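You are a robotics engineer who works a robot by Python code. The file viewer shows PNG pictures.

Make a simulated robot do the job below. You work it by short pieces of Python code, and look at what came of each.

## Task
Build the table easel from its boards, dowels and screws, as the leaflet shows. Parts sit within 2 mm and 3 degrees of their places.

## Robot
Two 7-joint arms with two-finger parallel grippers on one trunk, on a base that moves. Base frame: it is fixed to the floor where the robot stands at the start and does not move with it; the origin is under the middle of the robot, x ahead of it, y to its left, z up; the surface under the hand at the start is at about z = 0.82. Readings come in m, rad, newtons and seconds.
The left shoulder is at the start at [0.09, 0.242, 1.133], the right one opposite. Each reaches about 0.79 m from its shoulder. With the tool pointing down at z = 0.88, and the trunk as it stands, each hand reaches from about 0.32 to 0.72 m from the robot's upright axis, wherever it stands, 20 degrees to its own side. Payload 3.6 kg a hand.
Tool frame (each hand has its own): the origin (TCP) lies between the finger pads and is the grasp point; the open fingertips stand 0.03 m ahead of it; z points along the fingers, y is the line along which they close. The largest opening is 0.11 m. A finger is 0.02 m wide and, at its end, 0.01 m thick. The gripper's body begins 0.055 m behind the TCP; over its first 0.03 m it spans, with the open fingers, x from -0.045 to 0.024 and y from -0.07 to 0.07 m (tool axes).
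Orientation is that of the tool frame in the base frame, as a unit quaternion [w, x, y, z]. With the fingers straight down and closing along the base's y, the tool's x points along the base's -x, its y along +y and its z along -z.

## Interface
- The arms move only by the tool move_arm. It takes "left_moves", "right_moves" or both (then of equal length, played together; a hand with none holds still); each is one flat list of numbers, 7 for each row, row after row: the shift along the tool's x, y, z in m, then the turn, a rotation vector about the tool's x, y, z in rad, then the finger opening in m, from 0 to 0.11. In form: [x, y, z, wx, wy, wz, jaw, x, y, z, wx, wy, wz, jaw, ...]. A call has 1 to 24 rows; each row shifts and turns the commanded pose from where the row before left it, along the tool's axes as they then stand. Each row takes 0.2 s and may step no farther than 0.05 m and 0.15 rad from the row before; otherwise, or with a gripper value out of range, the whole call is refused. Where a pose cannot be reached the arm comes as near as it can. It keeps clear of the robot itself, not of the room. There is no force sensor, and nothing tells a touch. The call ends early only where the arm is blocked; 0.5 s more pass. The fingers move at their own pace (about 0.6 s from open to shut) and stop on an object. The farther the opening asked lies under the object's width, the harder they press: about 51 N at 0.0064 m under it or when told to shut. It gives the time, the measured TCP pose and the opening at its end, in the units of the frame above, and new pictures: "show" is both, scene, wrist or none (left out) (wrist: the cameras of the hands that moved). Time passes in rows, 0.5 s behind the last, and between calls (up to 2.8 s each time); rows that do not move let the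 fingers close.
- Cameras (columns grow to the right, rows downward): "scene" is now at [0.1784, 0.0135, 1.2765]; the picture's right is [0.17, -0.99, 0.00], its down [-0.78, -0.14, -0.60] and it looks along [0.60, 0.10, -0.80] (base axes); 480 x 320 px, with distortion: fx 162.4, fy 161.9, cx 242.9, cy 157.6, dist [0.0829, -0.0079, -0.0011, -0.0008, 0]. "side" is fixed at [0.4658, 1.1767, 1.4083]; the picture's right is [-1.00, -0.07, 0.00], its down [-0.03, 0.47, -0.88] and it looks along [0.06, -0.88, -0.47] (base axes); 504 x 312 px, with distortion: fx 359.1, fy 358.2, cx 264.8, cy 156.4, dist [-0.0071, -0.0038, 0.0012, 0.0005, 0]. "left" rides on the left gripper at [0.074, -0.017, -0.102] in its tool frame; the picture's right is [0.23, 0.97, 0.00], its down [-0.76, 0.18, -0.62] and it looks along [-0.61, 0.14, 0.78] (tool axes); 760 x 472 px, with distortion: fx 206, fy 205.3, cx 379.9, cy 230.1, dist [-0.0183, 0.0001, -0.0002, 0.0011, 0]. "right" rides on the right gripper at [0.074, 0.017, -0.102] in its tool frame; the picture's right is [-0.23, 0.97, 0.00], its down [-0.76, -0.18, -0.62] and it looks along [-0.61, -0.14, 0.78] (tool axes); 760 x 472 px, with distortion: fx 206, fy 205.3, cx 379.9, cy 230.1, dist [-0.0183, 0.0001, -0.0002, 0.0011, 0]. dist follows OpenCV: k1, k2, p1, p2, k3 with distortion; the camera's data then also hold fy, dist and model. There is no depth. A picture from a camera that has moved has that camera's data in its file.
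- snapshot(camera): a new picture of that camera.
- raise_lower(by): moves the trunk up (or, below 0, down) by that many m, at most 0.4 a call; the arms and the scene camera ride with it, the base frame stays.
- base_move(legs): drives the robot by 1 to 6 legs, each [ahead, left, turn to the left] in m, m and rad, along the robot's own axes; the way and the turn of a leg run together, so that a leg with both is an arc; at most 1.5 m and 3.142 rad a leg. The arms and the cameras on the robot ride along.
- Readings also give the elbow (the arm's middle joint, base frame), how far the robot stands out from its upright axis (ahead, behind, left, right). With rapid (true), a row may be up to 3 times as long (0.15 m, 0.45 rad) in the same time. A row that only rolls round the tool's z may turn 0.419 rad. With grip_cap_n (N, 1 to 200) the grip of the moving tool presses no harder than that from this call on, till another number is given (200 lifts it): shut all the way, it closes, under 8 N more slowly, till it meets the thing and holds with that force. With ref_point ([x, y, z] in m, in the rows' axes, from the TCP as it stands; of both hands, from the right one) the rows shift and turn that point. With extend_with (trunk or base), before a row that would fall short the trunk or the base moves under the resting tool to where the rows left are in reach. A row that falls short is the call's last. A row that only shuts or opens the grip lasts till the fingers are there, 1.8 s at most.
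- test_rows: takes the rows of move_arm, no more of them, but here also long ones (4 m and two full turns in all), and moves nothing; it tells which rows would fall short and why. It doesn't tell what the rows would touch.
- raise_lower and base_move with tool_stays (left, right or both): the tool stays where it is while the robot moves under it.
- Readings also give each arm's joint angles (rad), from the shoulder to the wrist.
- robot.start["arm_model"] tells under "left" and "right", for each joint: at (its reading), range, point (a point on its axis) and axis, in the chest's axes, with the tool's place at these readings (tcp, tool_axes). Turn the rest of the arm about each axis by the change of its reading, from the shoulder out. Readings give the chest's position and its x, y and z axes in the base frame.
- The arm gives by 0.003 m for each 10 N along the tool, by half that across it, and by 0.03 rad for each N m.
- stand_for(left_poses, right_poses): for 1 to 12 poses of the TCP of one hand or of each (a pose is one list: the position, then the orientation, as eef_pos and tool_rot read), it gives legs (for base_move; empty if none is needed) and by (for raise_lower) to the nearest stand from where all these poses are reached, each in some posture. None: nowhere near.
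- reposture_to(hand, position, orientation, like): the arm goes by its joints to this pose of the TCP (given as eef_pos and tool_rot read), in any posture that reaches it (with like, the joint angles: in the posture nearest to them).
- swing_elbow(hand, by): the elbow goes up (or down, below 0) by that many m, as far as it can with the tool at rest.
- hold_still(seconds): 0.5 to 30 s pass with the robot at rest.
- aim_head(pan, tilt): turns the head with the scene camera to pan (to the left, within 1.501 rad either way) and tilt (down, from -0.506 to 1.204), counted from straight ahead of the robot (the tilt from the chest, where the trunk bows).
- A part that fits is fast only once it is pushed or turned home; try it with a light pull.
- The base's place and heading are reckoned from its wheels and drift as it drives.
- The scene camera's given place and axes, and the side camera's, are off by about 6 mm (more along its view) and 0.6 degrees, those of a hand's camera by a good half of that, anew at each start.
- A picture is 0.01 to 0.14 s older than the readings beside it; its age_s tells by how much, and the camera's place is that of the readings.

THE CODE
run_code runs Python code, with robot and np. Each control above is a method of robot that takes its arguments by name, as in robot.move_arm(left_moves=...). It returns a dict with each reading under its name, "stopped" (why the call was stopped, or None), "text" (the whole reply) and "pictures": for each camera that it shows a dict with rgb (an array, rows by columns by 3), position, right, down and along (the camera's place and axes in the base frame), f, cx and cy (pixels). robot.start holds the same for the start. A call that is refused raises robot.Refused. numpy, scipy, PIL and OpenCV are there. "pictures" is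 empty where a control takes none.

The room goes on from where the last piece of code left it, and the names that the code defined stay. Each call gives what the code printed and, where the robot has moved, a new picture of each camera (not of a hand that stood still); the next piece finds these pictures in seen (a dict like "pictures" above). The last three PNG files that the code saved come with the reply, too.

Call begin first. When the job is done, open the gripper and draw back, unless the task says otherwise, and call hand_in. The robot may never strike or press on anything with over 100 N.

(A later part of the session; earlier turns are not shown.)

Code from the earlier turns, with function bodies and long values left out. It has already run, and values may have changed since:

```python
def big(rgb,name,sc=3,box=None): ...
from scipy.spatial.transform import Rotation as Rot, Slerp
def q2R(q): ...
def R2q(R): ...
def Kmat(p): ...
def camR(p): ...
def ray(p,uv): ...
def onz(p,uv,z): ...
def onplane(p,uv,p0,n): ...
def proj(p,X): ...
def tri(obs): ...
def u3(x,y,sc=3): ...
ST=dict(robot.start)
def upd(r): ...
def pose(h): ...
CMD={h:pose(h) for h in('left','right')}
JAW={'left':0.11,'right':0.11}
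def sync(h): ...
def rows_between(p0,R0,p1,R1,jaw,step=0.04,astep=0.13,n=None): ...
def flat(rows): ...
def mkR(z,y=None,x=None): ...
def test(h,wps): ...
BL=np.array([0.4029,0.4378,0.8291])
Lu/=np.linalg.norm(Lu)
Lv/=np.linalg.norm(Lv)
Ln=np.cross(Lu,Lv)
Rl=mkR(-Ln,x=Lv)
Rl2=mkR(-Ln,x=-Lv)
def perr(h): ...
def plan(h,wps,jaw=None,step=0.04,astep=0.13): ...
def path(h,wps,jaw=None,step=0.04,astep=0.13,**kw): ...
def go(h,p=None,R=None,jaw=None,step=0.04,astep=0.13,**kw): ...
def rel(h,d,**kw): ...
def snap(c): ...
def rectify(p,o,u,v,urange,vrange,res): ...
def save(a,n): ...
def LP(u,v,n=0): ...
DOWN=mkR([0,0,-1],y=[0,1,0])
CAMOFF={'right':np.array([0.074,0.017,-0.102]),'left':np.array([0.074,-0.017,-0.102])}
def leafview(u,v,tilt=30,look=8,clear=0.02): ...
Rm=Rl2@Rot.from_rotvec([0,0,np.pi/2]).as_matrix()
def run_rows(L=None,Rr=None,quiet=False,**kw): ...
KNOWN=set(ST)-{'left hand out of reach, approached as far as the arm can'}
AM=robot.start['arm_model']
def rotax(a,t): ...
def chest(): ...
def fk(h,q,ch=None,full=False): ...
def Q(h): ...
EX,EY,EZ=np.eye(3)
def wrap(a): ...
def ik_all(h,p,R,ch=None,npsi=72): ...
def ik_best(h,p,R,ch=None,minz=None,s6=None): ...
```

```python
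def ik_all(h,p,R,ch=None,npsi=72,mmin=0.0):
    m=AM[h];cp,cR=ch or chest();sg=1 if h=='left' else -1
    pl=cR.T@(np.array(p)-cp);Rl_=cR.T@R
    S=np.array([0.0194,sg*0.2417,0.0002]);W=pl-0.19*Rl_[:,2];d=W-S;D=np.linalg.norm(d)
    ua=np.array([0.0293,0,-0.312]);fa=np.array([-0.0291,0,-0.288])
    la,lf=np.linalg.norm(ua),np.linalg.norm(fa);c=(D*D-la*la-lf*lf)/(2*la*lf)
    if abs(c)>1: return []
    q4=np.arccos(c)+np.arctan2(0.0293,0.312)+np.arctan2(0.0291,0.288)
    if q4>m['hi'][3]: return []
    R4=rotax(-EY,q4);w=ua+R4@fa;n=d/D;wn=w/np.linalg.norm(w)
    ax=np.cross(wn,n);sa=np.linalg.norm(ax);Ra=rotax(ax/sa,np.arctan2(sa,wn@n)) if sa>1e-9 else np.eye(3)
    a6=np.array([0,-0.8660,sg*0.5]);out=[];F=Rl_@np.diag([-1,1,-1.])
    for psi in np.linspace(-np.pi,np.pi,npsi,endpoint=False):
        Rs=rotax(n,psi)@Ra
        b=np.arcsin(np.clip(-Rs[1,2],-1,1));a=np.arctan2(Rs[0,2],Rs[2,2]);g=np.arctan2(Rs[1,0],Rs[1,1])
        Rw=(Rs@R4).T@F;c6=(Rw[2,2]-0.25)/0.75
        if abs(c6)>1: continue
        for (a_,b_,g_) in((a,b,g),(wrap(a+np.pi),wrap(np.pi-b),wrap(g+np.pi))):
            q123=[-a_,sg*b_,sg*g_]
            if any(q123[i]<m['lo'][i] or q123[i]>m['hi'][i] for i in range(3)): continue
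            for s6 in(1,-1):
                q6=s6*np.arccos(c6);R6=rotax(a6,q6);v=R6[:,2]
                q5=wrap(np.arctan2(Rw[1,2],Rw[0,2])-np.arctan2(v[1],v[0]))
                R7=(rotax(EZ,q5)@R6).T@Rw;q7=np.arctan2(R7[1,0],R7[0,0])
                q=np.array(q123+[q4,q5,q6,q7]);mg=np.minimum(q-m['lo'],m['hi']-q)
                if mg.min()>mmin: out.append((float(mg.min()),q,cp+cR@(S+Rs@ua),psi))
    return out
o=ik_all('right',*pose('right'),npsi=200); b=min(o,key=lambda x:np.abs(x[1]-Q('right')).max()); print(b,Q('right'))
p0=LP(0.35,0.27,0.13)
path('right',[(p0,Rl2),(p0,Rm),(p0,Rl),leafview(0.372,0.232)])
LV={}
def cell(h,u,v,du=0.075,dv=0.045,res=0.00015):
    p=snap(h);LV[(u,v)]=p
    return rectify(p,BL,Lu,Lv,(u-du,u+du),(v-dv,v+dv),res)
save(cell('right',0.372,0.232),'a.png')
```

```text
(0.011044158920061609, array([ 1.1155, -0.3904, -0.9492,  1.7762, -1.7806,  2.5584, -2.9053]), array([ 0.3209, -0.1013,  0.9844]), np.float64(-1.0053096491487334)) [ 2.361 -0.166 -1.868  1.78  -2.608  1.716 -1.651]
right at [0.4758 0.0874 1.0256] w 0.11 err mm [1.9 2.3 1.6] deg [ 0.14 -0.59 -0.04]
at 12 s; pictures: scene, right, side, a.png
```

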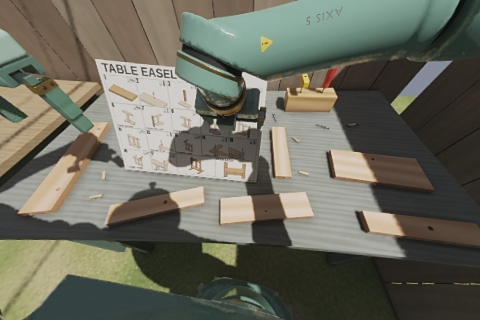

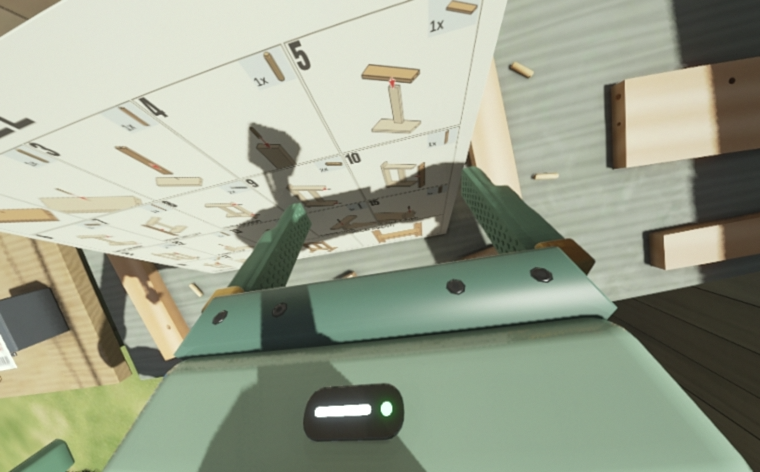

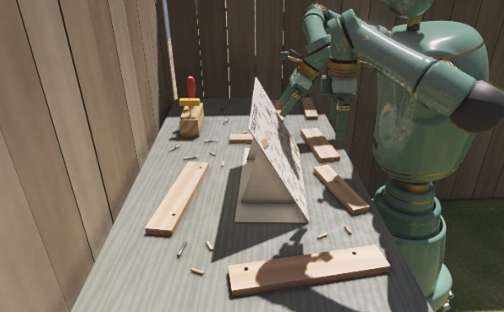

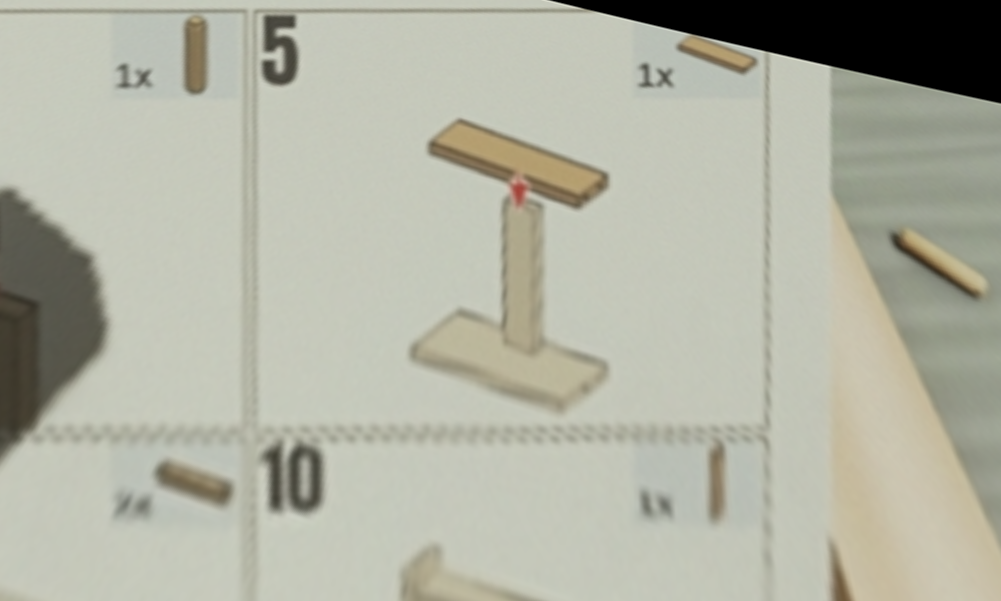

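```python
_ik_old=ik_all
def ik_all(h,p,R,ch=None,npsi=72,mmin=0.0):
    o=_ik_old(h,p,R,ch,npsi,mmin)
    if h=='right':
        for x in o: x[1][4]*=-1;x[1][6]*=-1
    return o
o=ik_all('right',*pose('right'),npsi=200); b=min(o,key=lambda x:np.abs(x[1]-Q('right')).max()); print(b,Q('right'))
def cell(h,u,v,du=0.045,dv=0.036,res=0.00015):
    p=snap(h);LV[(u,v)]=p
    return rectify(p,BL,Lu,Lv,(u-du,u+du),(v-dv,v+dv),res)
CELL={}
def lv(h,u,v,tilt,look=3,clear=0.02):
    t=np.radians(tilt)
    z=-Ln*np.cos(t)-Lv*np.sin(t); R=mkR(z,x=Lv)
    tipn=(R@np.array([0.01,0,0.03]))@Ln; camn=(R@CAMOFF[h])@Ln
    hh=clear-tipn+camn
    c=LP(u,v+hh*np.tan(t+np.radians(look)),hh)
    return c-R@CAMOFF[h],R
US=[0.052,0.132,0.212,0.292,0.372];VS=[0.232,0.167,0.102,0.04]
seq=[(4,1),(3,1),(3,2),(4,2)]
for i,j in seq:
    r=go('right',*lv('right',US[i]-0.0,VS[j],25))
    if r['bad']: break
    CELL[(i,j)]=cell('right',US[i],VS[j])
save(np.vstack([np.hstack([CELL[(i,j)][:480,:600] for i in (3,4)]) for j in (1,2)]),'a.png')
```

```text
(0.3717272141595912, array([ 2.1167, -0.0297, -1.7333,  1.7183, -2.3068,  1.6977,  1.2206]), array([ 0.3824, -0.2035,  1.2398]), np.float64(-2.356194490192345)) [ 2.124 -0.028 -1.735  1.723 -2.297  1.695  1.225]
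right at [0.4364 0.0854 0.9593] w 0.11 err mm [2.3 2.  4.9] deg [-0.18 -0.39 -0.2 ]
right at [0.4312 0.162  0.9551] w 0.11 err mm [ 1.3 -1.3  0.4] deg [-0.51 -0.14 -0.31]
right at [0.4004 0.1598 0.9002] w 0.11 err mm [ 2.4 -2.1  2. ] deg [-0.18 -0.39 -0.2 ]
right at [0.4055 0.0791 0.8986] w 0.11 err mm [ 3.4 -2.9  0.8] deg [ 0.01 -0.27  0.34]
at 16 s; pictures: scene, right, side, a.png
```

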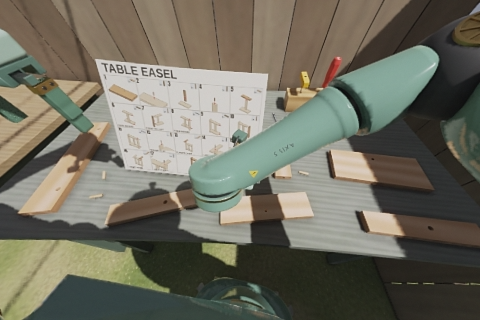

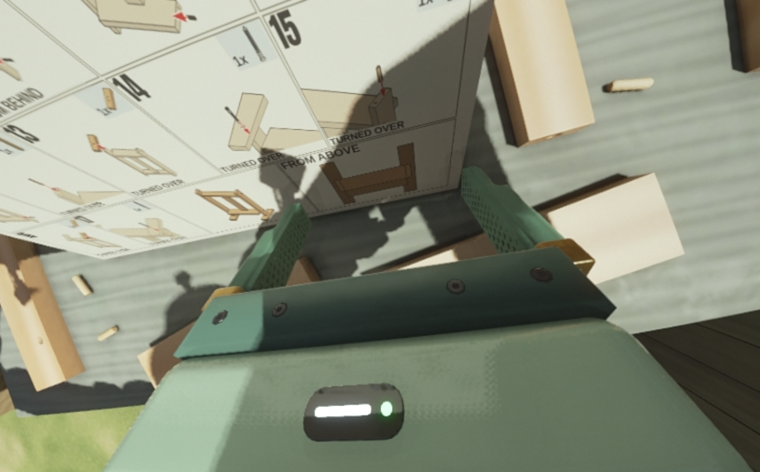

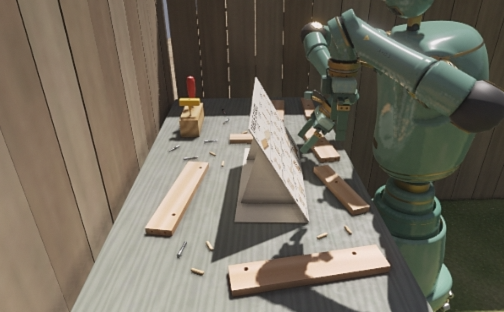

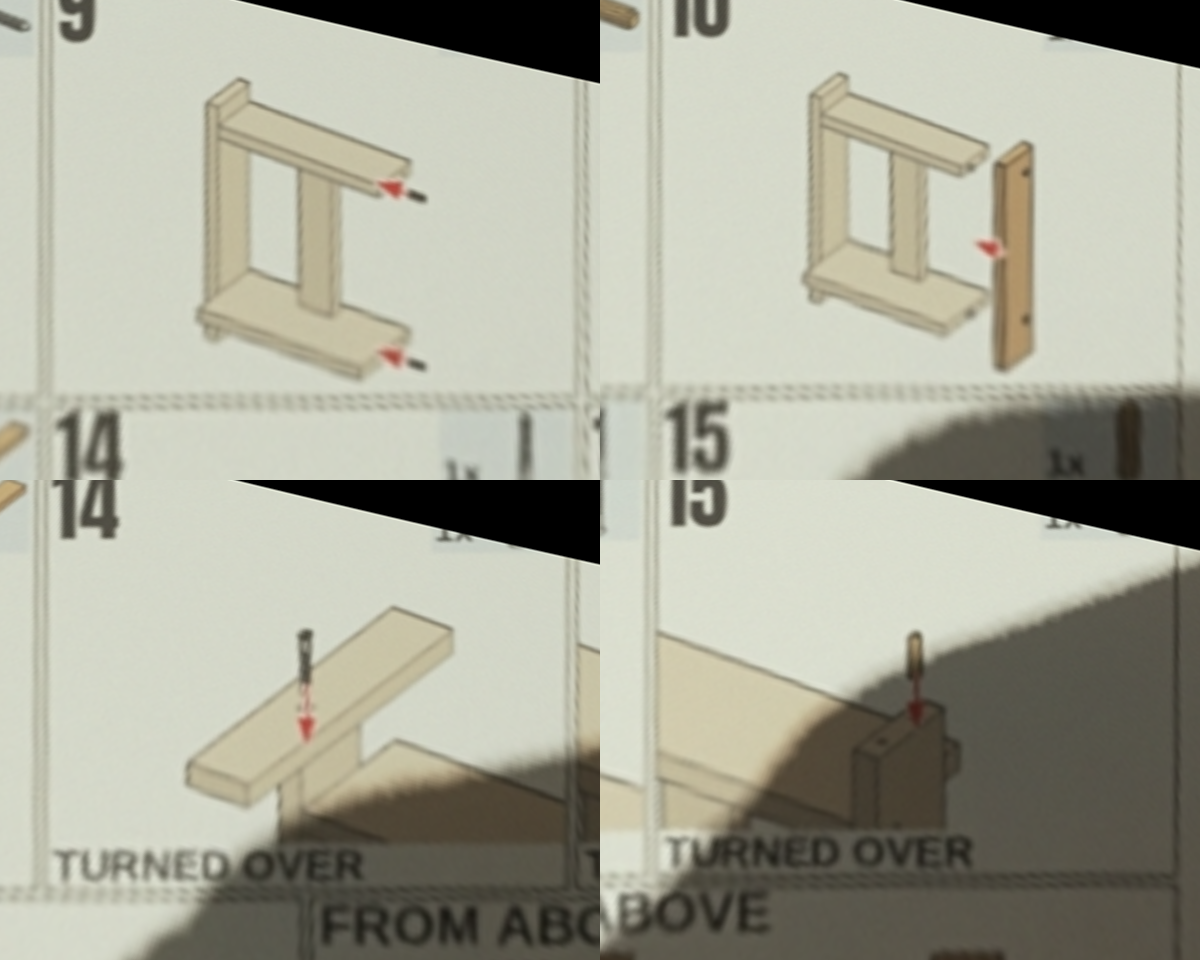

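```python
def lvb(h,u,v,tilt=5,look=0,clear=0.02):
    t=np.radians(tilt)
    z=-Ln*np.cos(t)+Lv*np.sin(t); R=mkR(z,x=-Lv)
    tipn=(R@np.array([0.01,0,0.03]))@Ln; camn=(R@CAMOFF[h])@Ln
    hh=clear-tipn+camn
    c=LP(u,v-hh*np.tan(t+np.radians(look)),hh)
    return c-R@CAMOFF[h],R
p0=LP(0.36,0.22,0.11)
wps=[(p0,Rl),(p0,Rm),(p0,Rl2),lvb('right',0.35,0.04,look=3)]
print(test('right',wps+[lvb('right',0.27,0.04,look=3)]))
r=path('right',wps)
if not r['bad']:
    save(cell('right',0.35,0.04,du=0.075,dv=0.04,res=0.00012),'a.png')
    r=go('right',*lvb('right',0.26,0.04,look=3))
    save(cell('right',0.25,0.04,du=0.075,dv=0.04,res=0.00012),'b.png')
```

```text
right hand would fall short: row 4, 5 (row 4: joint 2, 5 at its end (1 is at the shoulder); short by 0.006 m and 0.017 rad; another posture of the arm reaches the last pose; with extend_with the robot looks for a place from which the rows are in reach)
NOTE {'right hand out of reach, approached as far as the arm can': 'row 11 (row 11: joint 2, 5 at its end (1 is at the shoulder); short by 0.008 m and 0.017 rad)'}
STOPPED: None
right err [-0.3365  0.9898  8.6878] [-0.0858  0.2556  0.122 ]
right at [0.4278 0.0721 0.95  ] w 0.11 err mm [0. 0. 0.] deg [0. 0. 0.]
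at 24 s; pictures: scene, right, side
```

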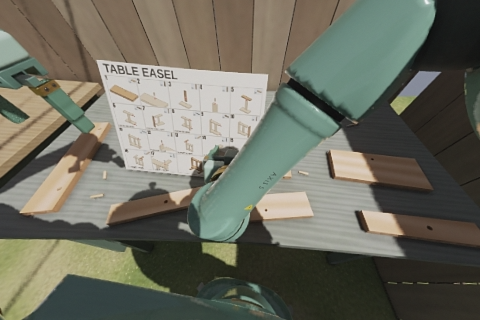

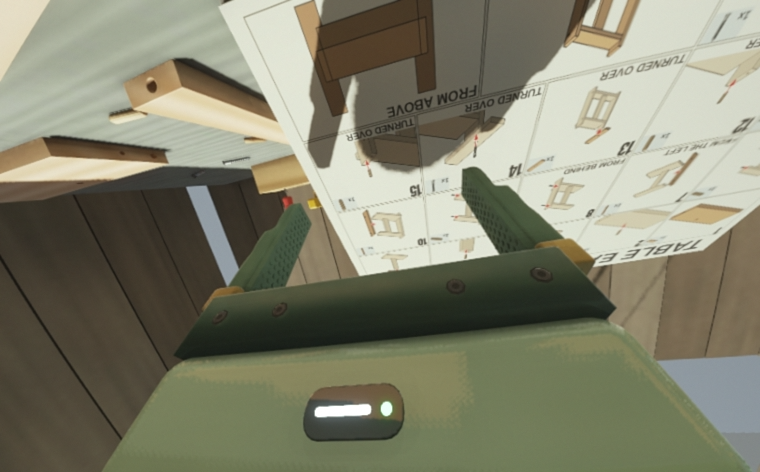

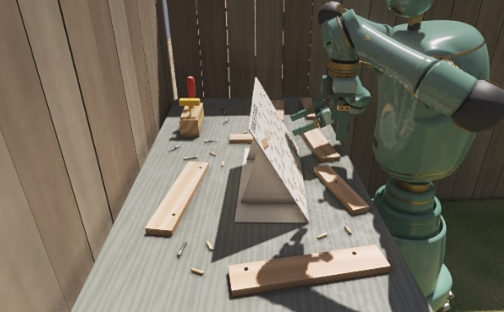

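```python
save(cell('right',0.33,0.045,du=0.09,dv=0.045,res=0.00013),'a.png')
r=path('right',[(LP(0.40,0.2,0.10),Rl2),([0.40,-0.2,1.1],DOWN)])
print(Q('right'))
for u,v in [(0.212,0.232),(0.132,0.232),(0.052,0.232),(0.052,0.167),(0.212,0.167),(0.052,0.102),(0.132,0.102),(0.212,0.102)]:
    p,R=lv('left',u,v,30,look=4)
    for s6 in (1,-1):
        b=ik_best('left',p,R,s6=s6); print(u,v,s6,b and (round(b[0],2),b[1].round(2),b[2].round(2)))
for u,v in [(0.212,0.04),(0.132,0.04),(0.052,0.04),(0.052,0.102),(0.212,0.102),(0.052,0.167),(0.212,0.167),(0.052,0.232),(0.212,0.232)]:
    p,R=lvb('left',u,v,5,look=3)
    for s6 in (1,-1):
        b=ik_best('left',p,R,s6=s6); print('b',u,v,s6,b and (round(b[0],2),b[1].round(2),b[2].round(2)))
```

```text
right at [ 0.4029 -0.201   1.1012] w 0.11 err mm [ 2.9 -1.   1.2] deg [ 0.   -0.   -0.11]
[ 2.525  0.834 -1.944  2.094 -1.621  1.843 -2.571]
0.212 0.232 1 (0.15, array([ 1.68,  0.96, -1.32,  2.36, -2.69,  2.04,  0.71]), array([0.29, 0.48, 1.13]))
0.212 0.232 -1 (0.15, array([ 1.17,  0.75, -0.74,  2.36,  2.1 , -2.71, -0.81]), array([0.3 , 0.44, 1.02]))
0.132 0.232 1 (0.14, array([ 1.23,  1.16, -0.8 ,  2.37, -2.72,  2.07,  0.38]), array([0.22, 0.52, 1.08]))
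0.132 0.232 -1 (0.14, array([ 0.9 ,  0.9 , -0.36,  2.37,  2.03, -2.59, -1.18]), array([0.24, 0.48, 1.  ]))
0.052 0.232 1 (0.21, array([ 0.64,  1.26, -0.15,  2.3 , -2.63,  1.99,  0.12]), array([0.16, 0.54, 1.06]))
0.052 0.232 -1 (0.21, array([ 0.61,  0.88,  0.08,  2.3 ,  2.05, -2.62, -1.48]), array([0.2 , 0.48, 0.97]))
0.052 0.167 1 (0.09, array([ 2.59, -0.25,  2.45,  2.42,  1.81,  0.95, -2.45]), array([0.31, 0.18, 1.35]))
0.052 0.167 -1 (0.09, array([ 2.59, -0.25,  2.45,  2.42, -0.83, -0.95,  1.2 ]), array([0.31, 0.18, 1.35]))
0.212 0.167 1 (0.03, array([ 0.87,  0.71, -0.65,  2.49,  2.64,  2.77, -0.09]), array([0.26, 0.43, 0.96]))
0.212 0.167 -1 (0.03, array([ 0.87,  0.71, -0.65,  2.49,  1.92, -2.77, -0.82]), array([0.26, 0.43, 0.96]))
0.052 0.102 1 (0.02, array([ 2.42, -0.13,  2.51,  2.49,  2.05,  1.09, -2.81]), array([0.35, 0.22, 1.31]))
0.052 0.102 -1 (0.02, array([ 2.42, -0.13,  2.51,  2.49, -0.5 , -1.09,  0.92]), array([0.35, 0.22, 1.31]))
0.132 0.102 1 None
0.132 0.102 -1 None
0.212 0.102 1 None
0.212 0.102 -1 None
b 0.212 0.04 1 None
b 0.212 0.04 -1 None
b 0.132 0.04 1 None
b 0.132 0.04 -1 None
b 0.052 0.04 1 (0.0, array([ 2.35,  0.27,  2.52,  2.51,  1.89,  1.97, -0.5 ]), array([0.35, 0.34, 1.28]))
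b 0.052 0.04 -1 (0.0, array([ 2.35,  0.27,  2.52,  2.51,  0.04, -1.97, -2.35]), array([0.35, 0.34, 1.28]))
b 0.052 0.102 1 (0.01, array([ 2.61,  0.18,  2.48,  2.5 ,  2.01,  1.62, -0.26]), array([0.31, 0.32, 1.35]))
b 0.052 0.102 -1 (0.01, array([ 2.61,  0.18,  2.48,  2.5 , -0.16, -1.62, -2.43]), array([0.31, 0.32, 1.35]))
b 0.212 0.102 1 None
b 0.212 0.102 -1 None
b 0.052 0.167 1 (0.08, array([2.78, 0.04, 2.46, 2.44, 2.06, 1.34, 0.04]), array([0.27, 0.27, 1.39]))
b 0.052 0.167 -1 (0.08, array([ 2.78,  0.04,  2.46,  2.44, -0.33, -1.34, -2.35]), array([0.27, 0.27, 1.39]))
b 0.212 0.167 1 None
b 0.212 0.167 -1 None
b 0.052 0.232 1 (0.19, array([ 0.98, -0.01,  0.65,  2.32,  2.22,  2.65,  1.52]), array([0.33, 0.26, 0.94]))
b 0.052 0.232 -1 (0.19, array([ 0.98, -0.01,  0.65,  2.32,  1.29, -2.65,  0.59]), array([0.33, 0.26, 0.94]))
b 0.212 0.232 1 (0.06, array([ 0.83, -0.33,  0.14,  2.46,  1.96,  2.39,  1.88]), array([0.29, 0.14, 0.92]))
b 0.212 0.232 -1 (0.06, array([ 0.83, -0.33,  0.14,  2.46,  0.63, -2.39,  0.55]), array([0.29, 0.14, 0.92]))
at 28 s; pictures: scene, right, side, a.png
```

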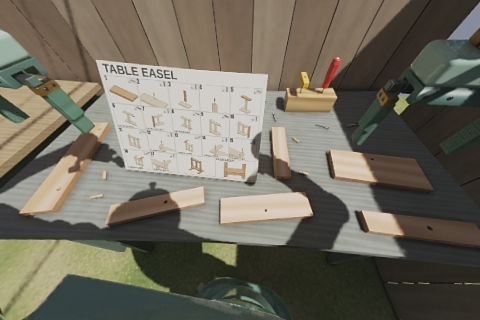

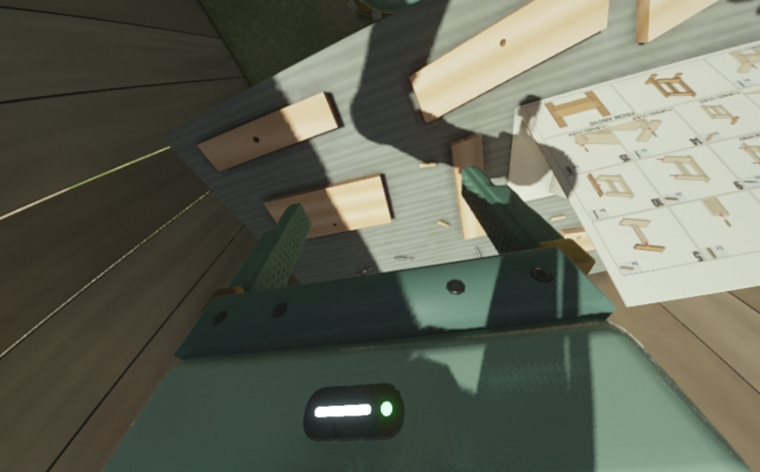

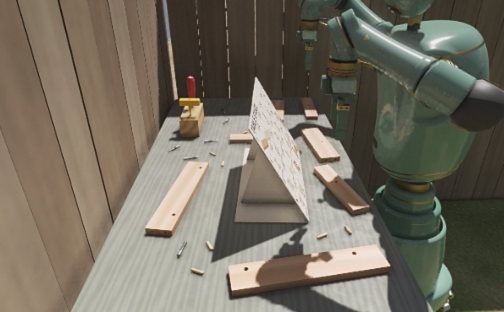

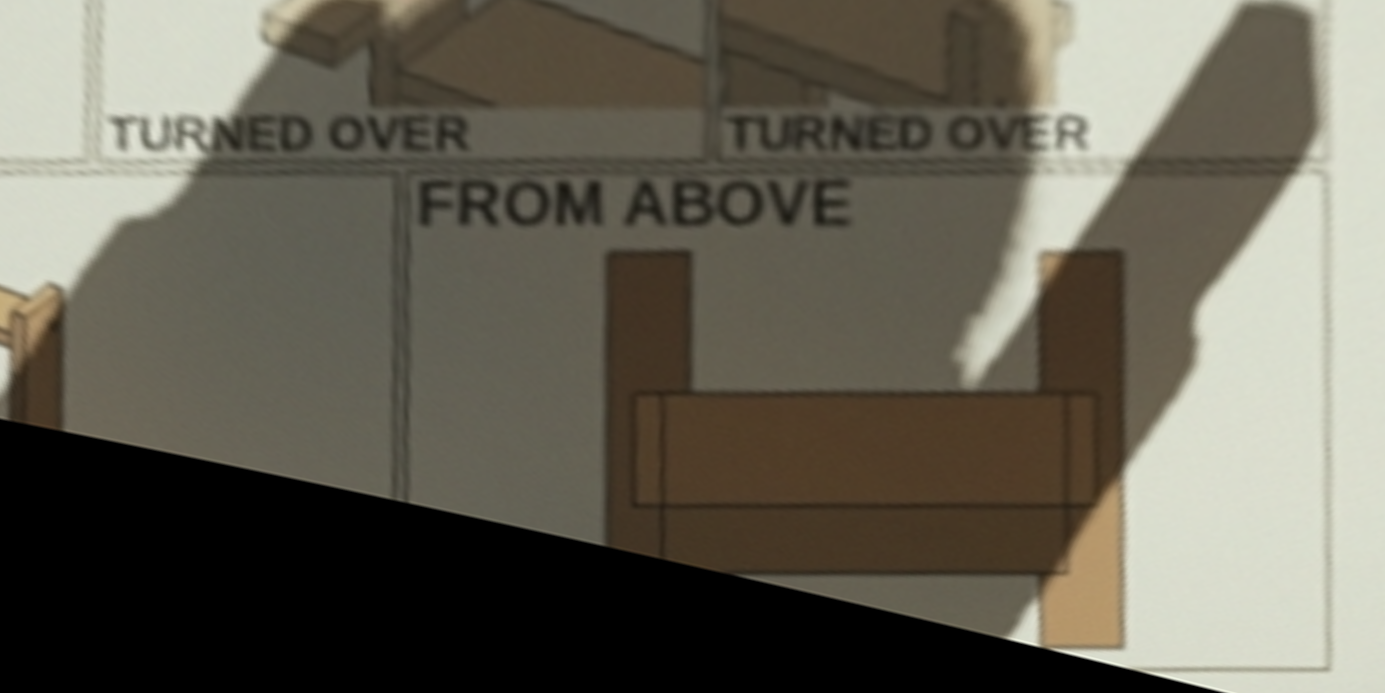

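```python
def base(legs,**kw):
    r=upd(robot.base_move(legs=legs,**kw)); 
    for h in('left','right'): sync(h)
    odd={k:v for k,v in r.items() if k not in KNOWN}
    print('base',ST['robot x, y, heading'],r['stopped'],odd); return r
def trunk(by,**kw):
    r=upd(robot.raise_lower(by=by,**kw))
    for h in('left','right'): sync(h)
    odd={k:v for k,v in r.items() if k not in KNOWN}
    print('chest',ST['chest position'],ST['trunk travel left (down, up)'],r['stopped'],odd); return r
def repost(h,p,R,like=None):
    kw={} if like is None else dict(like=[float(x) for x in like])
    r=upd(robot.reposture_to(hand=h,position=[float(x) for x in p],orientation=R2q(R),**kw))
    CMD[h]=(np.array(p,float),R.copy())
    odd={k:v for k,v in r.items() if k not in KNOWN}
    e=perr(h);print(h,'repost',r['stopped'],odd,Q(h),'err',e[0].round(1),e[1].round(2))
    if r['stopped'] or np.linalg.norm(e[0])>8: sync(h)
    return r
base([[-0.14,0,0]])
for u,v in [(0.212,0.232),(0.052,0.232),(0.052,0.167),(0.212,0.167),(0.052,0.102),(0.212,0.102)]:
    p,R=lv('left',u,v,25,look=5)
    for s6 in (1,-1):
        b=ik_best('left',p,R,s6=s6,minz=1.0); print(u,v,s6,b and (round(b[0],2),b[1].round(2),b[2].round(2)))
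for u,v in [(0.25,0.04),(0.132,0.04),(0.052,0.04),(0.052,0.102),(0.212,0.102),(0.052,0.167),(0.212,0.167),(0.052,0.232),(0.212,0.232)]:
    p,R=lvb('left',u,v,5,look=3)
    for s6 in (1,-1):
        b=ik_best('left',p,R,s6=s6,minz=0.95); print('b',u,v,s6,b and (round(b[0],2),b[1].round(2),b[2].round(2)))
```

```text
base [-0.1432, -0.0024, 0.003] None {}
0.212 0.232 1 (0.56, array([ 2.16,  0.74, -1.98,  1.85, -2.3 ,  1.32,  0.91]), array([0.18, 0.43, 1.22]))
0.212 0.232 -1 (0.67, array([ 1.3 ,  0.63, -0.84,  1.85,  1.49, -2.14, -1.52]), array([0.19, 0.41, 1.04]))
0.052 0.232 1 (0.62, array([ 2.14,  1.14, -1.94,  1.81, -2.21,  1.24,  0.48]), array([0.1 , 0.51, 1.19]))
0.052 0.232 -1 (0.7, array([ 1.02,  0.83, -0.38,  1.81,  1.51, -2.05, -1.98]), array([0.12, 0.47, 1.01]))
0.052 0.167 1 (0.5, array([ 2.01,  1.22, -1.95,  1.95, -2.37,  1.17,  0.63]), array([0.08, 0.53, 1.16]))
0.052 0.167 -1 (0.56, array([ 0.83,  0.98, -0.43,  1.95,  1.4 , -1.8 , -1.98]), array([0.08, 0.49, 1.01]))
0.212 0.167 1 (0.42, array([ 2.14,  0.75, -2.12,  1.99, -2.44,  1.24,  1.14]), array([0.18, 0.44, 1.21]))
0.212 0.167 -1 (0.52, array([ 1.19,  0.71, -0.92,  1.99,  1.37, -2.01, -1.48]), array([0.17, 0.43, 1.02]))
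0.052 0.102 1 (0.39, array([-0.73,  2.05,  0.48,  2.05, -2.47,  0.82,  1.12]), array([0.09, 0.51, 1.21]))
0.052 0.102 -1 (0.47, array([ 0.66,  1.11, -0.51,  2.05,  1.25, -1.54, -1.96]), array([0.04, 0.51, 1.01]))
0.212 0.102 1 (0.23, array([ 2.09,  0.73, -2.25,  2.08, -2.63,  1.2 ,  1.37]), array([0.19, 0.43, 1.2 ]))
0.212 0.102 -1 (0.43, array([ 1.17,  0.82, -1.14,  2.08,  1.21, -1.82, -1.4 ]), array([0.15, 0.45, 1.02]))
b 0.25 0.04 1 (0.24, array([ 0.84,  0.76, -0.92,  2.19,  2.62,  1.62, -2.49]), array([0.11, 0.44, 0.96]))
b 0.25 0.04 -1 (0.32, array([ 0.84,  0.76, -0.92,  2.19,  0.45, -1.62,  1.62]), array([0.11, 0.44, 0.96]))
b 0.132 0.04 1 (0.15, array([-0.72,  2.39,  0.21,  2.19,  2.71,  1.19, -1.01]), array([0.15, 0.45, 1.26]))
b 0.132 0.04 -1 (0.32, array([ 0.45,  0.96, -0.41,  2.19,  0.5 , -1.23,  1.28]), array([0.02, 0.49, 0.96]))
b 0.052 0.04 1 (0.3, array([-0.57,  2.26, -0.03,  2.1 ,  2.55,  0.95, -0.83]), array([0.1 , 0.48, 1.26]))
b 0.052 0.04 -1 (0.41, array([ 0.19,  0.96, -0.02,  2.1 ,  0.65, -1.01,  0.94]), array([-0.02,  0.5 ,  0.96]))
b 0.052 0.102 1 (0.17, array([ 2.3 , -0.22,  2.39,  2.05,  2.26,  1.38,  0.44]), array([0.22, 0.19, 1.28]))
b 0.052 0.102 -1 (0.46, array([ 0.43,  0.92, -0.05,  2.05,  0.84, -1.19,  0.86]), array([0.02, 0.49, 0.96]))
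b 0.212 0.102 1 (0.04, array([ 0.84,  0.75, -0.66,  2.15,  2.82,  1.6 , -2.7 ]), array([0.11, 0.44, 0.96]))
b 0.212 0.102 -1 (0.36, array([ 0.84,  0.75, -0.66,  2.15,  0.63, -1.6 ,  1.39]), array([0.11, 0.44, 0.96]))
b 0.052 0.167 1 (0.18, array([ 1.06, -0.23,  0.76,  1.95,  2.53,  1.9 ,  1.77]), array([0.2 , 0.19, 0.96]))
b 0.052 0.167 -1 (0.57, array([ 0.7 ,  0.8 , -0.06,  1.95,  0.97, -1.42,  0.77]), array([0.08, 0.46, 0.96]))
b 0.212 0.167 1 (0.0, array([ 0.95,  0.61, -0.52,  2.05,  2.86,  1.71, -2.95]), array([0.15, 0.41, 0.96]))
b 0.212 0.167 -1 (0.47, array([ 0.95,  0.61, -0.52,  2.05,  0.76, -1.71,  1.24]), array([0.15, 0.41, 0.96]))
b 0.052 0.232 1 (0.34, array([-0.66,  1.99,  0.82,  1.8 , -2.53,  0.73, -2.15]), array([0.07, 0.52, 1.22]))
b 0.052 0.232 -1 (0.72, array([ 0.98,  0.34,  0.21,  1.8 ,  0.91, -1.8 ,  0.47]), array([0.17, 0.35, 0.95]))
b 0.212 0.232 1 (0.14, array([ 1.02,  0.26, -0.23,  1.9 ,  2.67,  1.87,  2.86]), array([0.19, 0.32, 0.95]))
b 0.212 0.232 -1 (0.62, array([ 1.02,  0.26, -0.23,  1.9 ,  0.72, -1.87,  0.91]), array([0.19, 0.32, 0.95]))
at 30 s; pictures: scene, right, left, side
```

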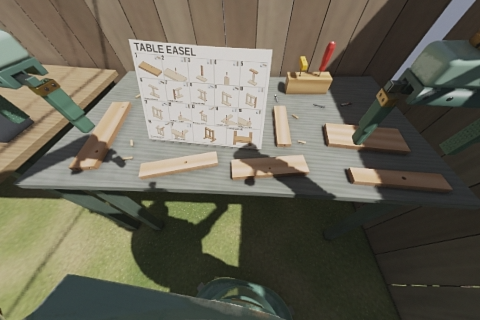

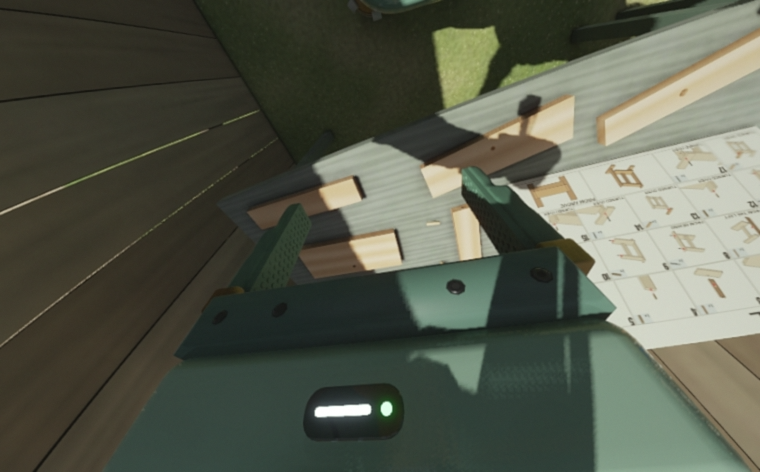

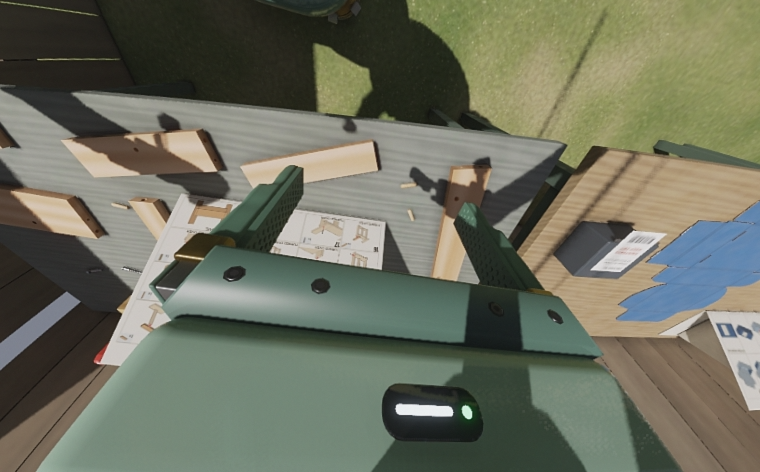

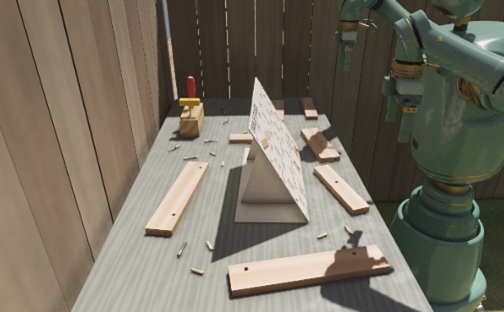

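```python
p,R=lvb('left',0.052,0.232,20,look=4)
b=ik_best('left',p+Ln*0.1,R,s6=-1,minz=0.95);print(b)
repost('left',p+Ln*0.1,R,b[1])
for i,j in [(0,0),(1,0),(2,0),(2,1),(1,1),(0,1)]:
    r=go('left',*lvb('left',US[i],VS[j],20,look=4,clear=0.022))
    if r['bad']: break
    CELL[(i,j)]=cell('left',US[i],VS[j])
save(np.hstack([CELL[(i,0)][:480,:600] for i in (0,1,2)]),'a.png')
save(np.hstack([CELL[(i,1)][:480,:600] for i in (0,1,2)]),'b.png')
```

```text
(0.29000842653207126, array([ 0.6165,  0.7883,  0.1902,  2.2233,  0.9876, -1.4592,  0.797 ]), array([0.0615, 0.4668, 0.9532]), np.float64(0.43633231299858233))
left repost None {} [ 0.065  1.707  0.222  2.231  0.618 -0.874  1.639] err [-0.6 -0.8  0.3] [-0.15 -0.    0.25]
left at [0.4957 0.4065 1.1003] w 0.11 err mm [-0.7  0.1  0.2] deg [-0.15 -0.08  0.25]
left at [0.4988 0.3267 1.0992] w 0.11 err mm [-1.8  0.2 -0.5] deg [-0.06 -0.16  0.33]
left at [0.5025 0.2459 1.1023] w 0.11 err mm [-2.2 -0.7  3. ] deg [-0.15 -0.16  0.25]
left at [0.4718 0.2437 1.0438] w 0.11 err mm [-1.  -1.5  1. ] deg [-0.15 -0.    0.25]
left at [0.4671 0.3265 1.0447] w 0.11 err mm [-1.5  1.4  1.6] deg [-0.15 -0.    0.25]
left at [0.4641 0.408  1.0452] w 0.11 err mm [-0.3  3.   1.7] deg [-0.16 -0.16  0.09]
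at 41 s; pictures: scene, left, side, a.png, b.png
```

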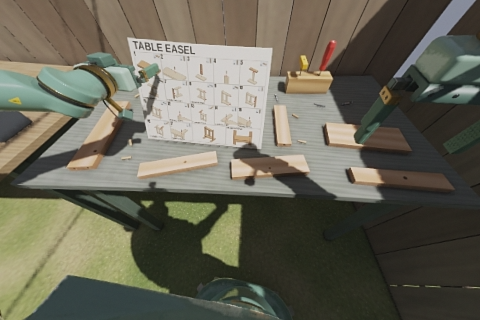

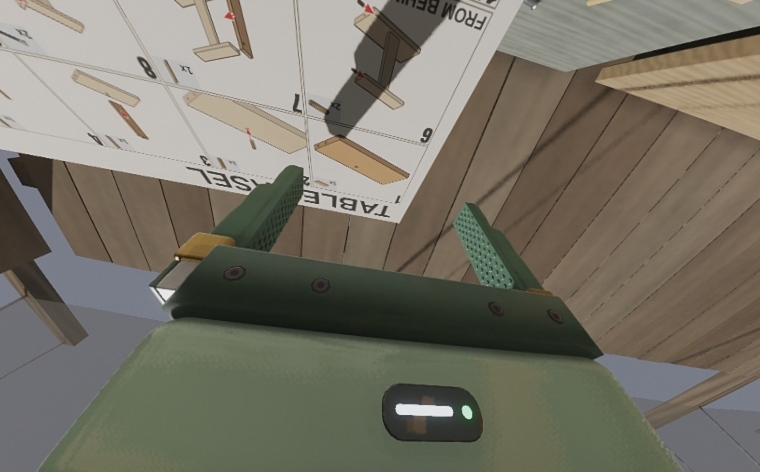

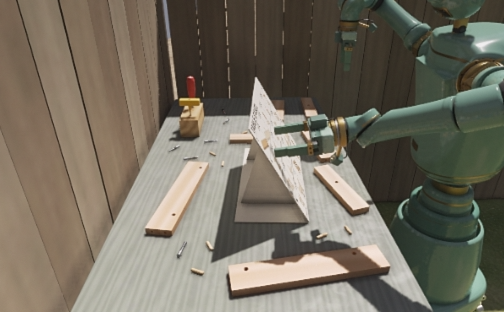

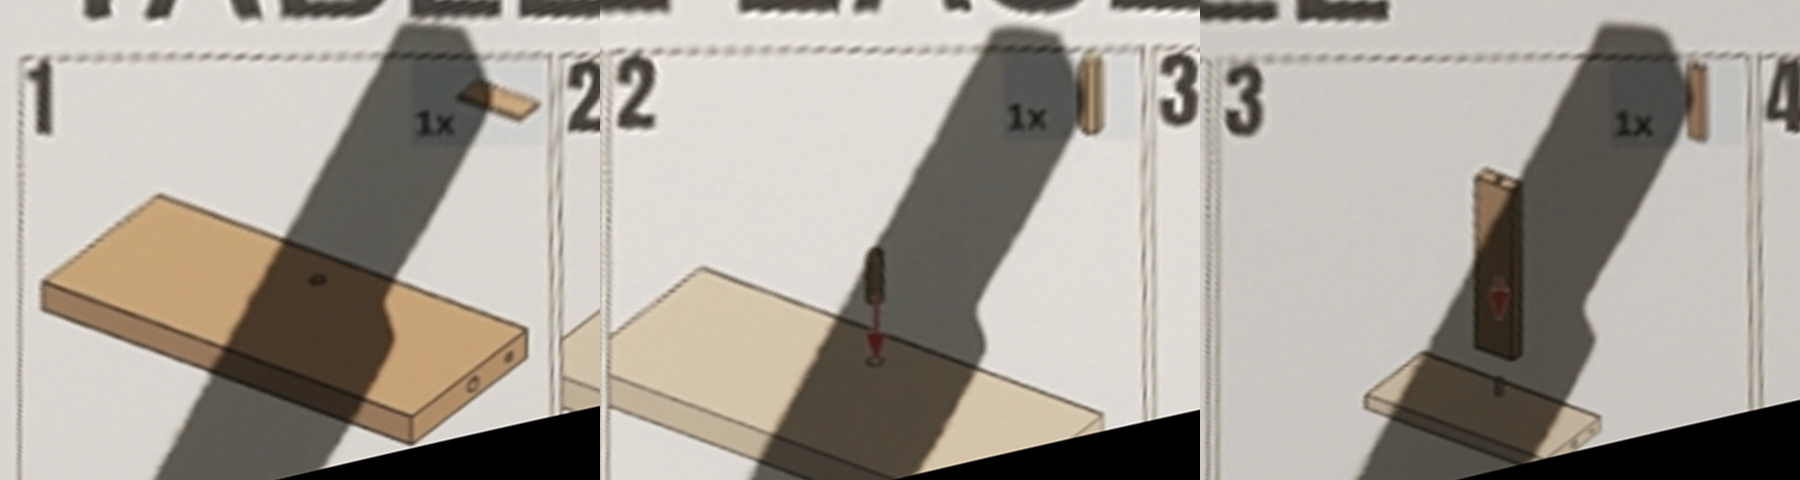

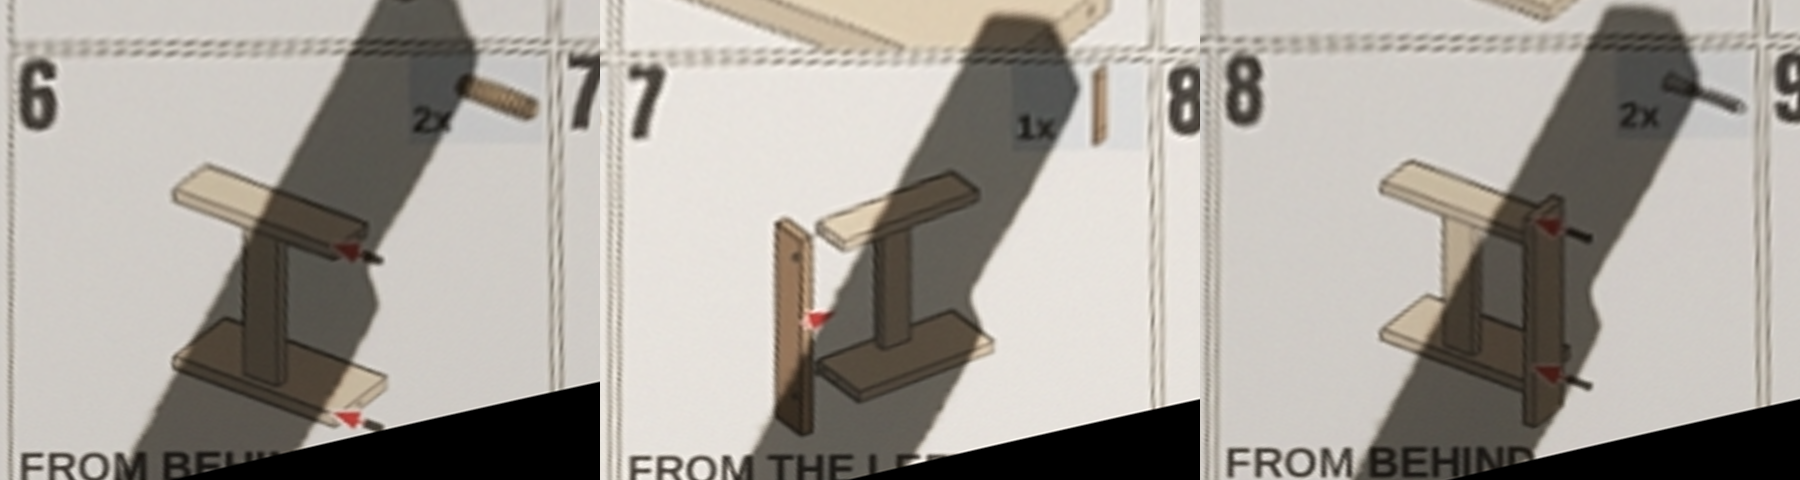

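```python
out=[]
for u,v,tl in [(0.052,0.102,15),(0.132,0.102,15),(0.212,0.102,15),(0.24,0.04,5),(0.132,0.04,5),(0.052,0.04,5)]:
    p,R=lvb('left',u+0.025,v,tl,look=0,clear=0.02)
    p=p-Lv*0.012
    r=go('left',p,R)
    if r['bad']: break
    out.append(cell('left',u,v,res=0.00014))
save(np.hstack([o[:510,:640] for o in out[:3]]),'a.png')
save(np.hstack([o[:510,:640] for o in out[3:][::-1]]),'b.png')
```

```text
left at [0.4364 0.3794 0.9884] w 0.11 err mm [0.1 0.6 1.2] deg [ 0.32 -0.17  0.21]
left at [0.4391 0.2995 0.9886] w 0.11 err mm [-1.4  0.6  1.7] deg [ 0.32 -0.1   0.2 ]
left at [0.4436 0.2199 0.9885] w 0.11 err mm [-1.1  0.9  2. ] deg [ 0.17 -0.02  0.39]
left at [0.418  0.1889 0.9415] w 0.11 err mm [-1.8 -1.   3.4] deg [ 0.02 -0.15  0.18]
left at [0.4129 0.299  0.9393] w 0.11 err mm [-1.3  1.3  0.7] deg [ 0.04  0.   -0.07]
left at [0.4081 0.3801 0.9378] w 0.11 err mm [-1.9  2.5 -1.2] deg [ 0.04  0.   -0.07]
at 46 s; pictures: scene, left, side, a.png, b.png
```

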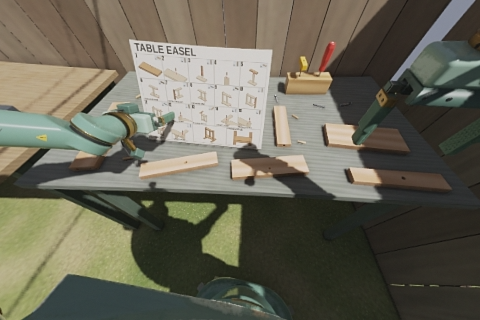

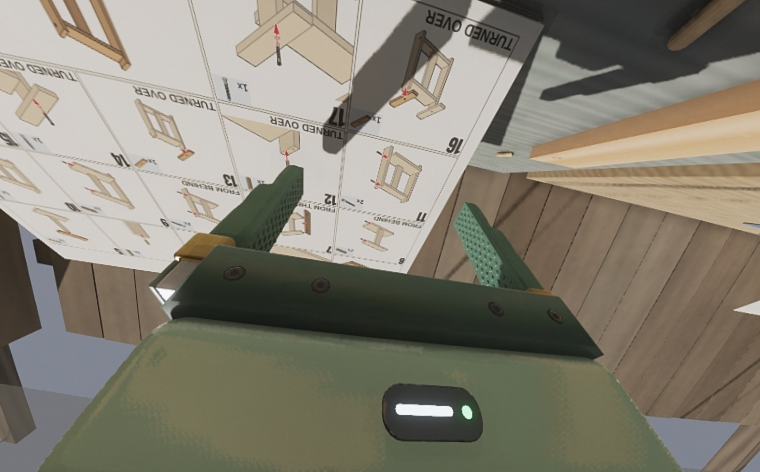

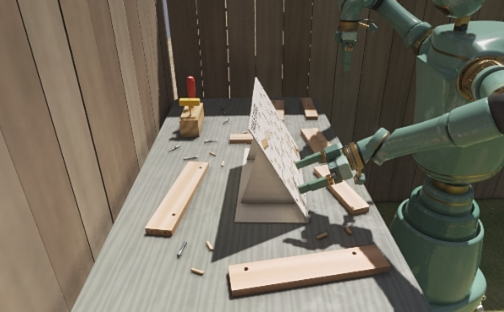

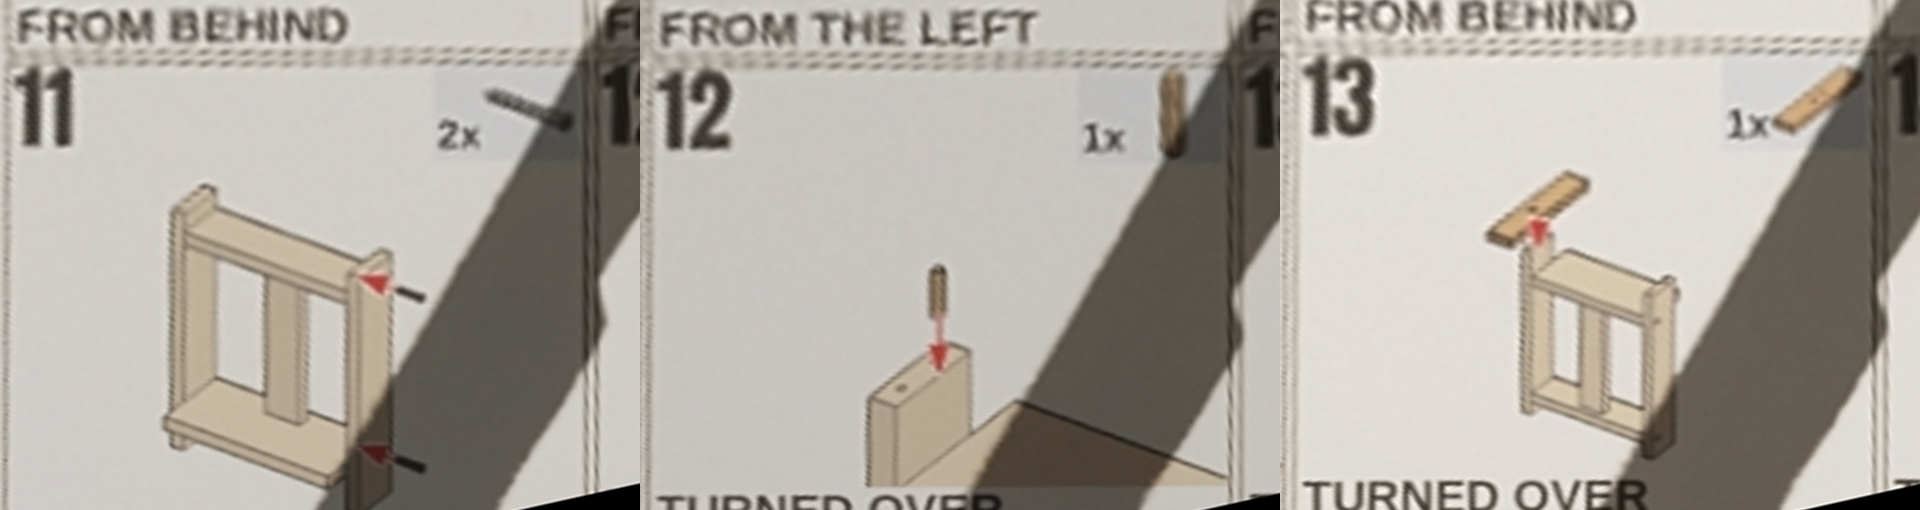

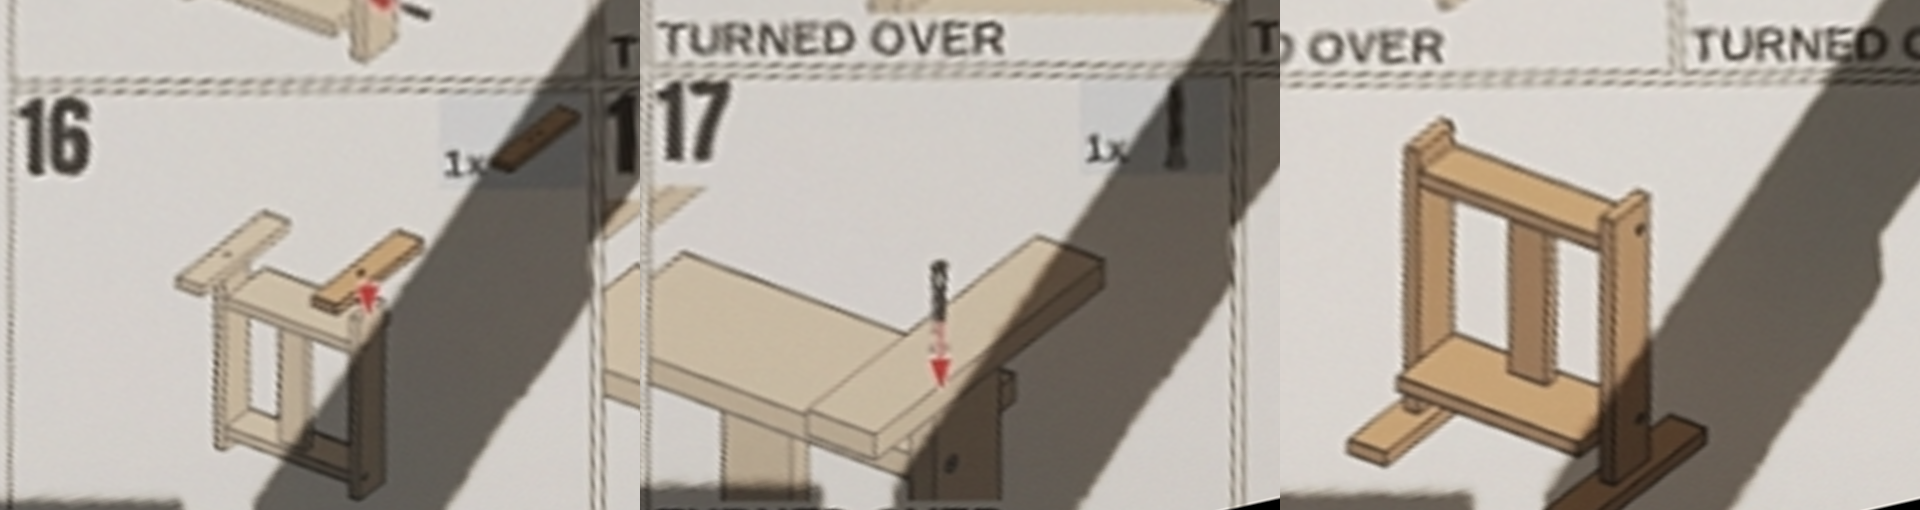

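```python
def RD(yaw=0,pitch=0,roll=0):
    # tool down; yaw (deg) about world z; pitch>0 tips the fingers toward the yawed +x; roll about yawed x
    return rotax(EZ,np.radians(yaw))@rotax(EY,-np.radians(pitch))@rotax(EX,np.radians(roll))@DOWN
r=path('left',[(CMD['left'][0]+Ln*0.08+[0,0,0.05],None),([0.33,0.42,1.2],RD(0,15))])
print(Q('left'))
PH={'left':[],'right':[]}
def shot(h):
    p=snap(h);p=dict(p);p['tcp']=pose(h);p['h']=h;p['base']=list(ST['robot x, y, heading']);p['q']=Q(h);PH[h].append(p);return p
def snap(c):
    r=upd(robot.snapshot(camera=c)); return r['pictures'][c]
r=robot.snapshot(camera='left');print(r['text'],[k for k in r])
r=upd(robot.aim_head(pan=0,tilt=1.2)); big(r['pictures']['scene']['rgb'],'a.png',3)
```

```text
left at [0.3302 0.4209 1.1999] w 0.11 err mm [ 0.2  0.9 -0.1] deg [-0.21  0.07 -0.14]
[-0.147  2.063  0.747  1.642  2.632 -1.981  1.045]
taken ['stopped', 'text', 'taken', 'pictures']
at 50 s; pictures: scene, left, side, a.png
```

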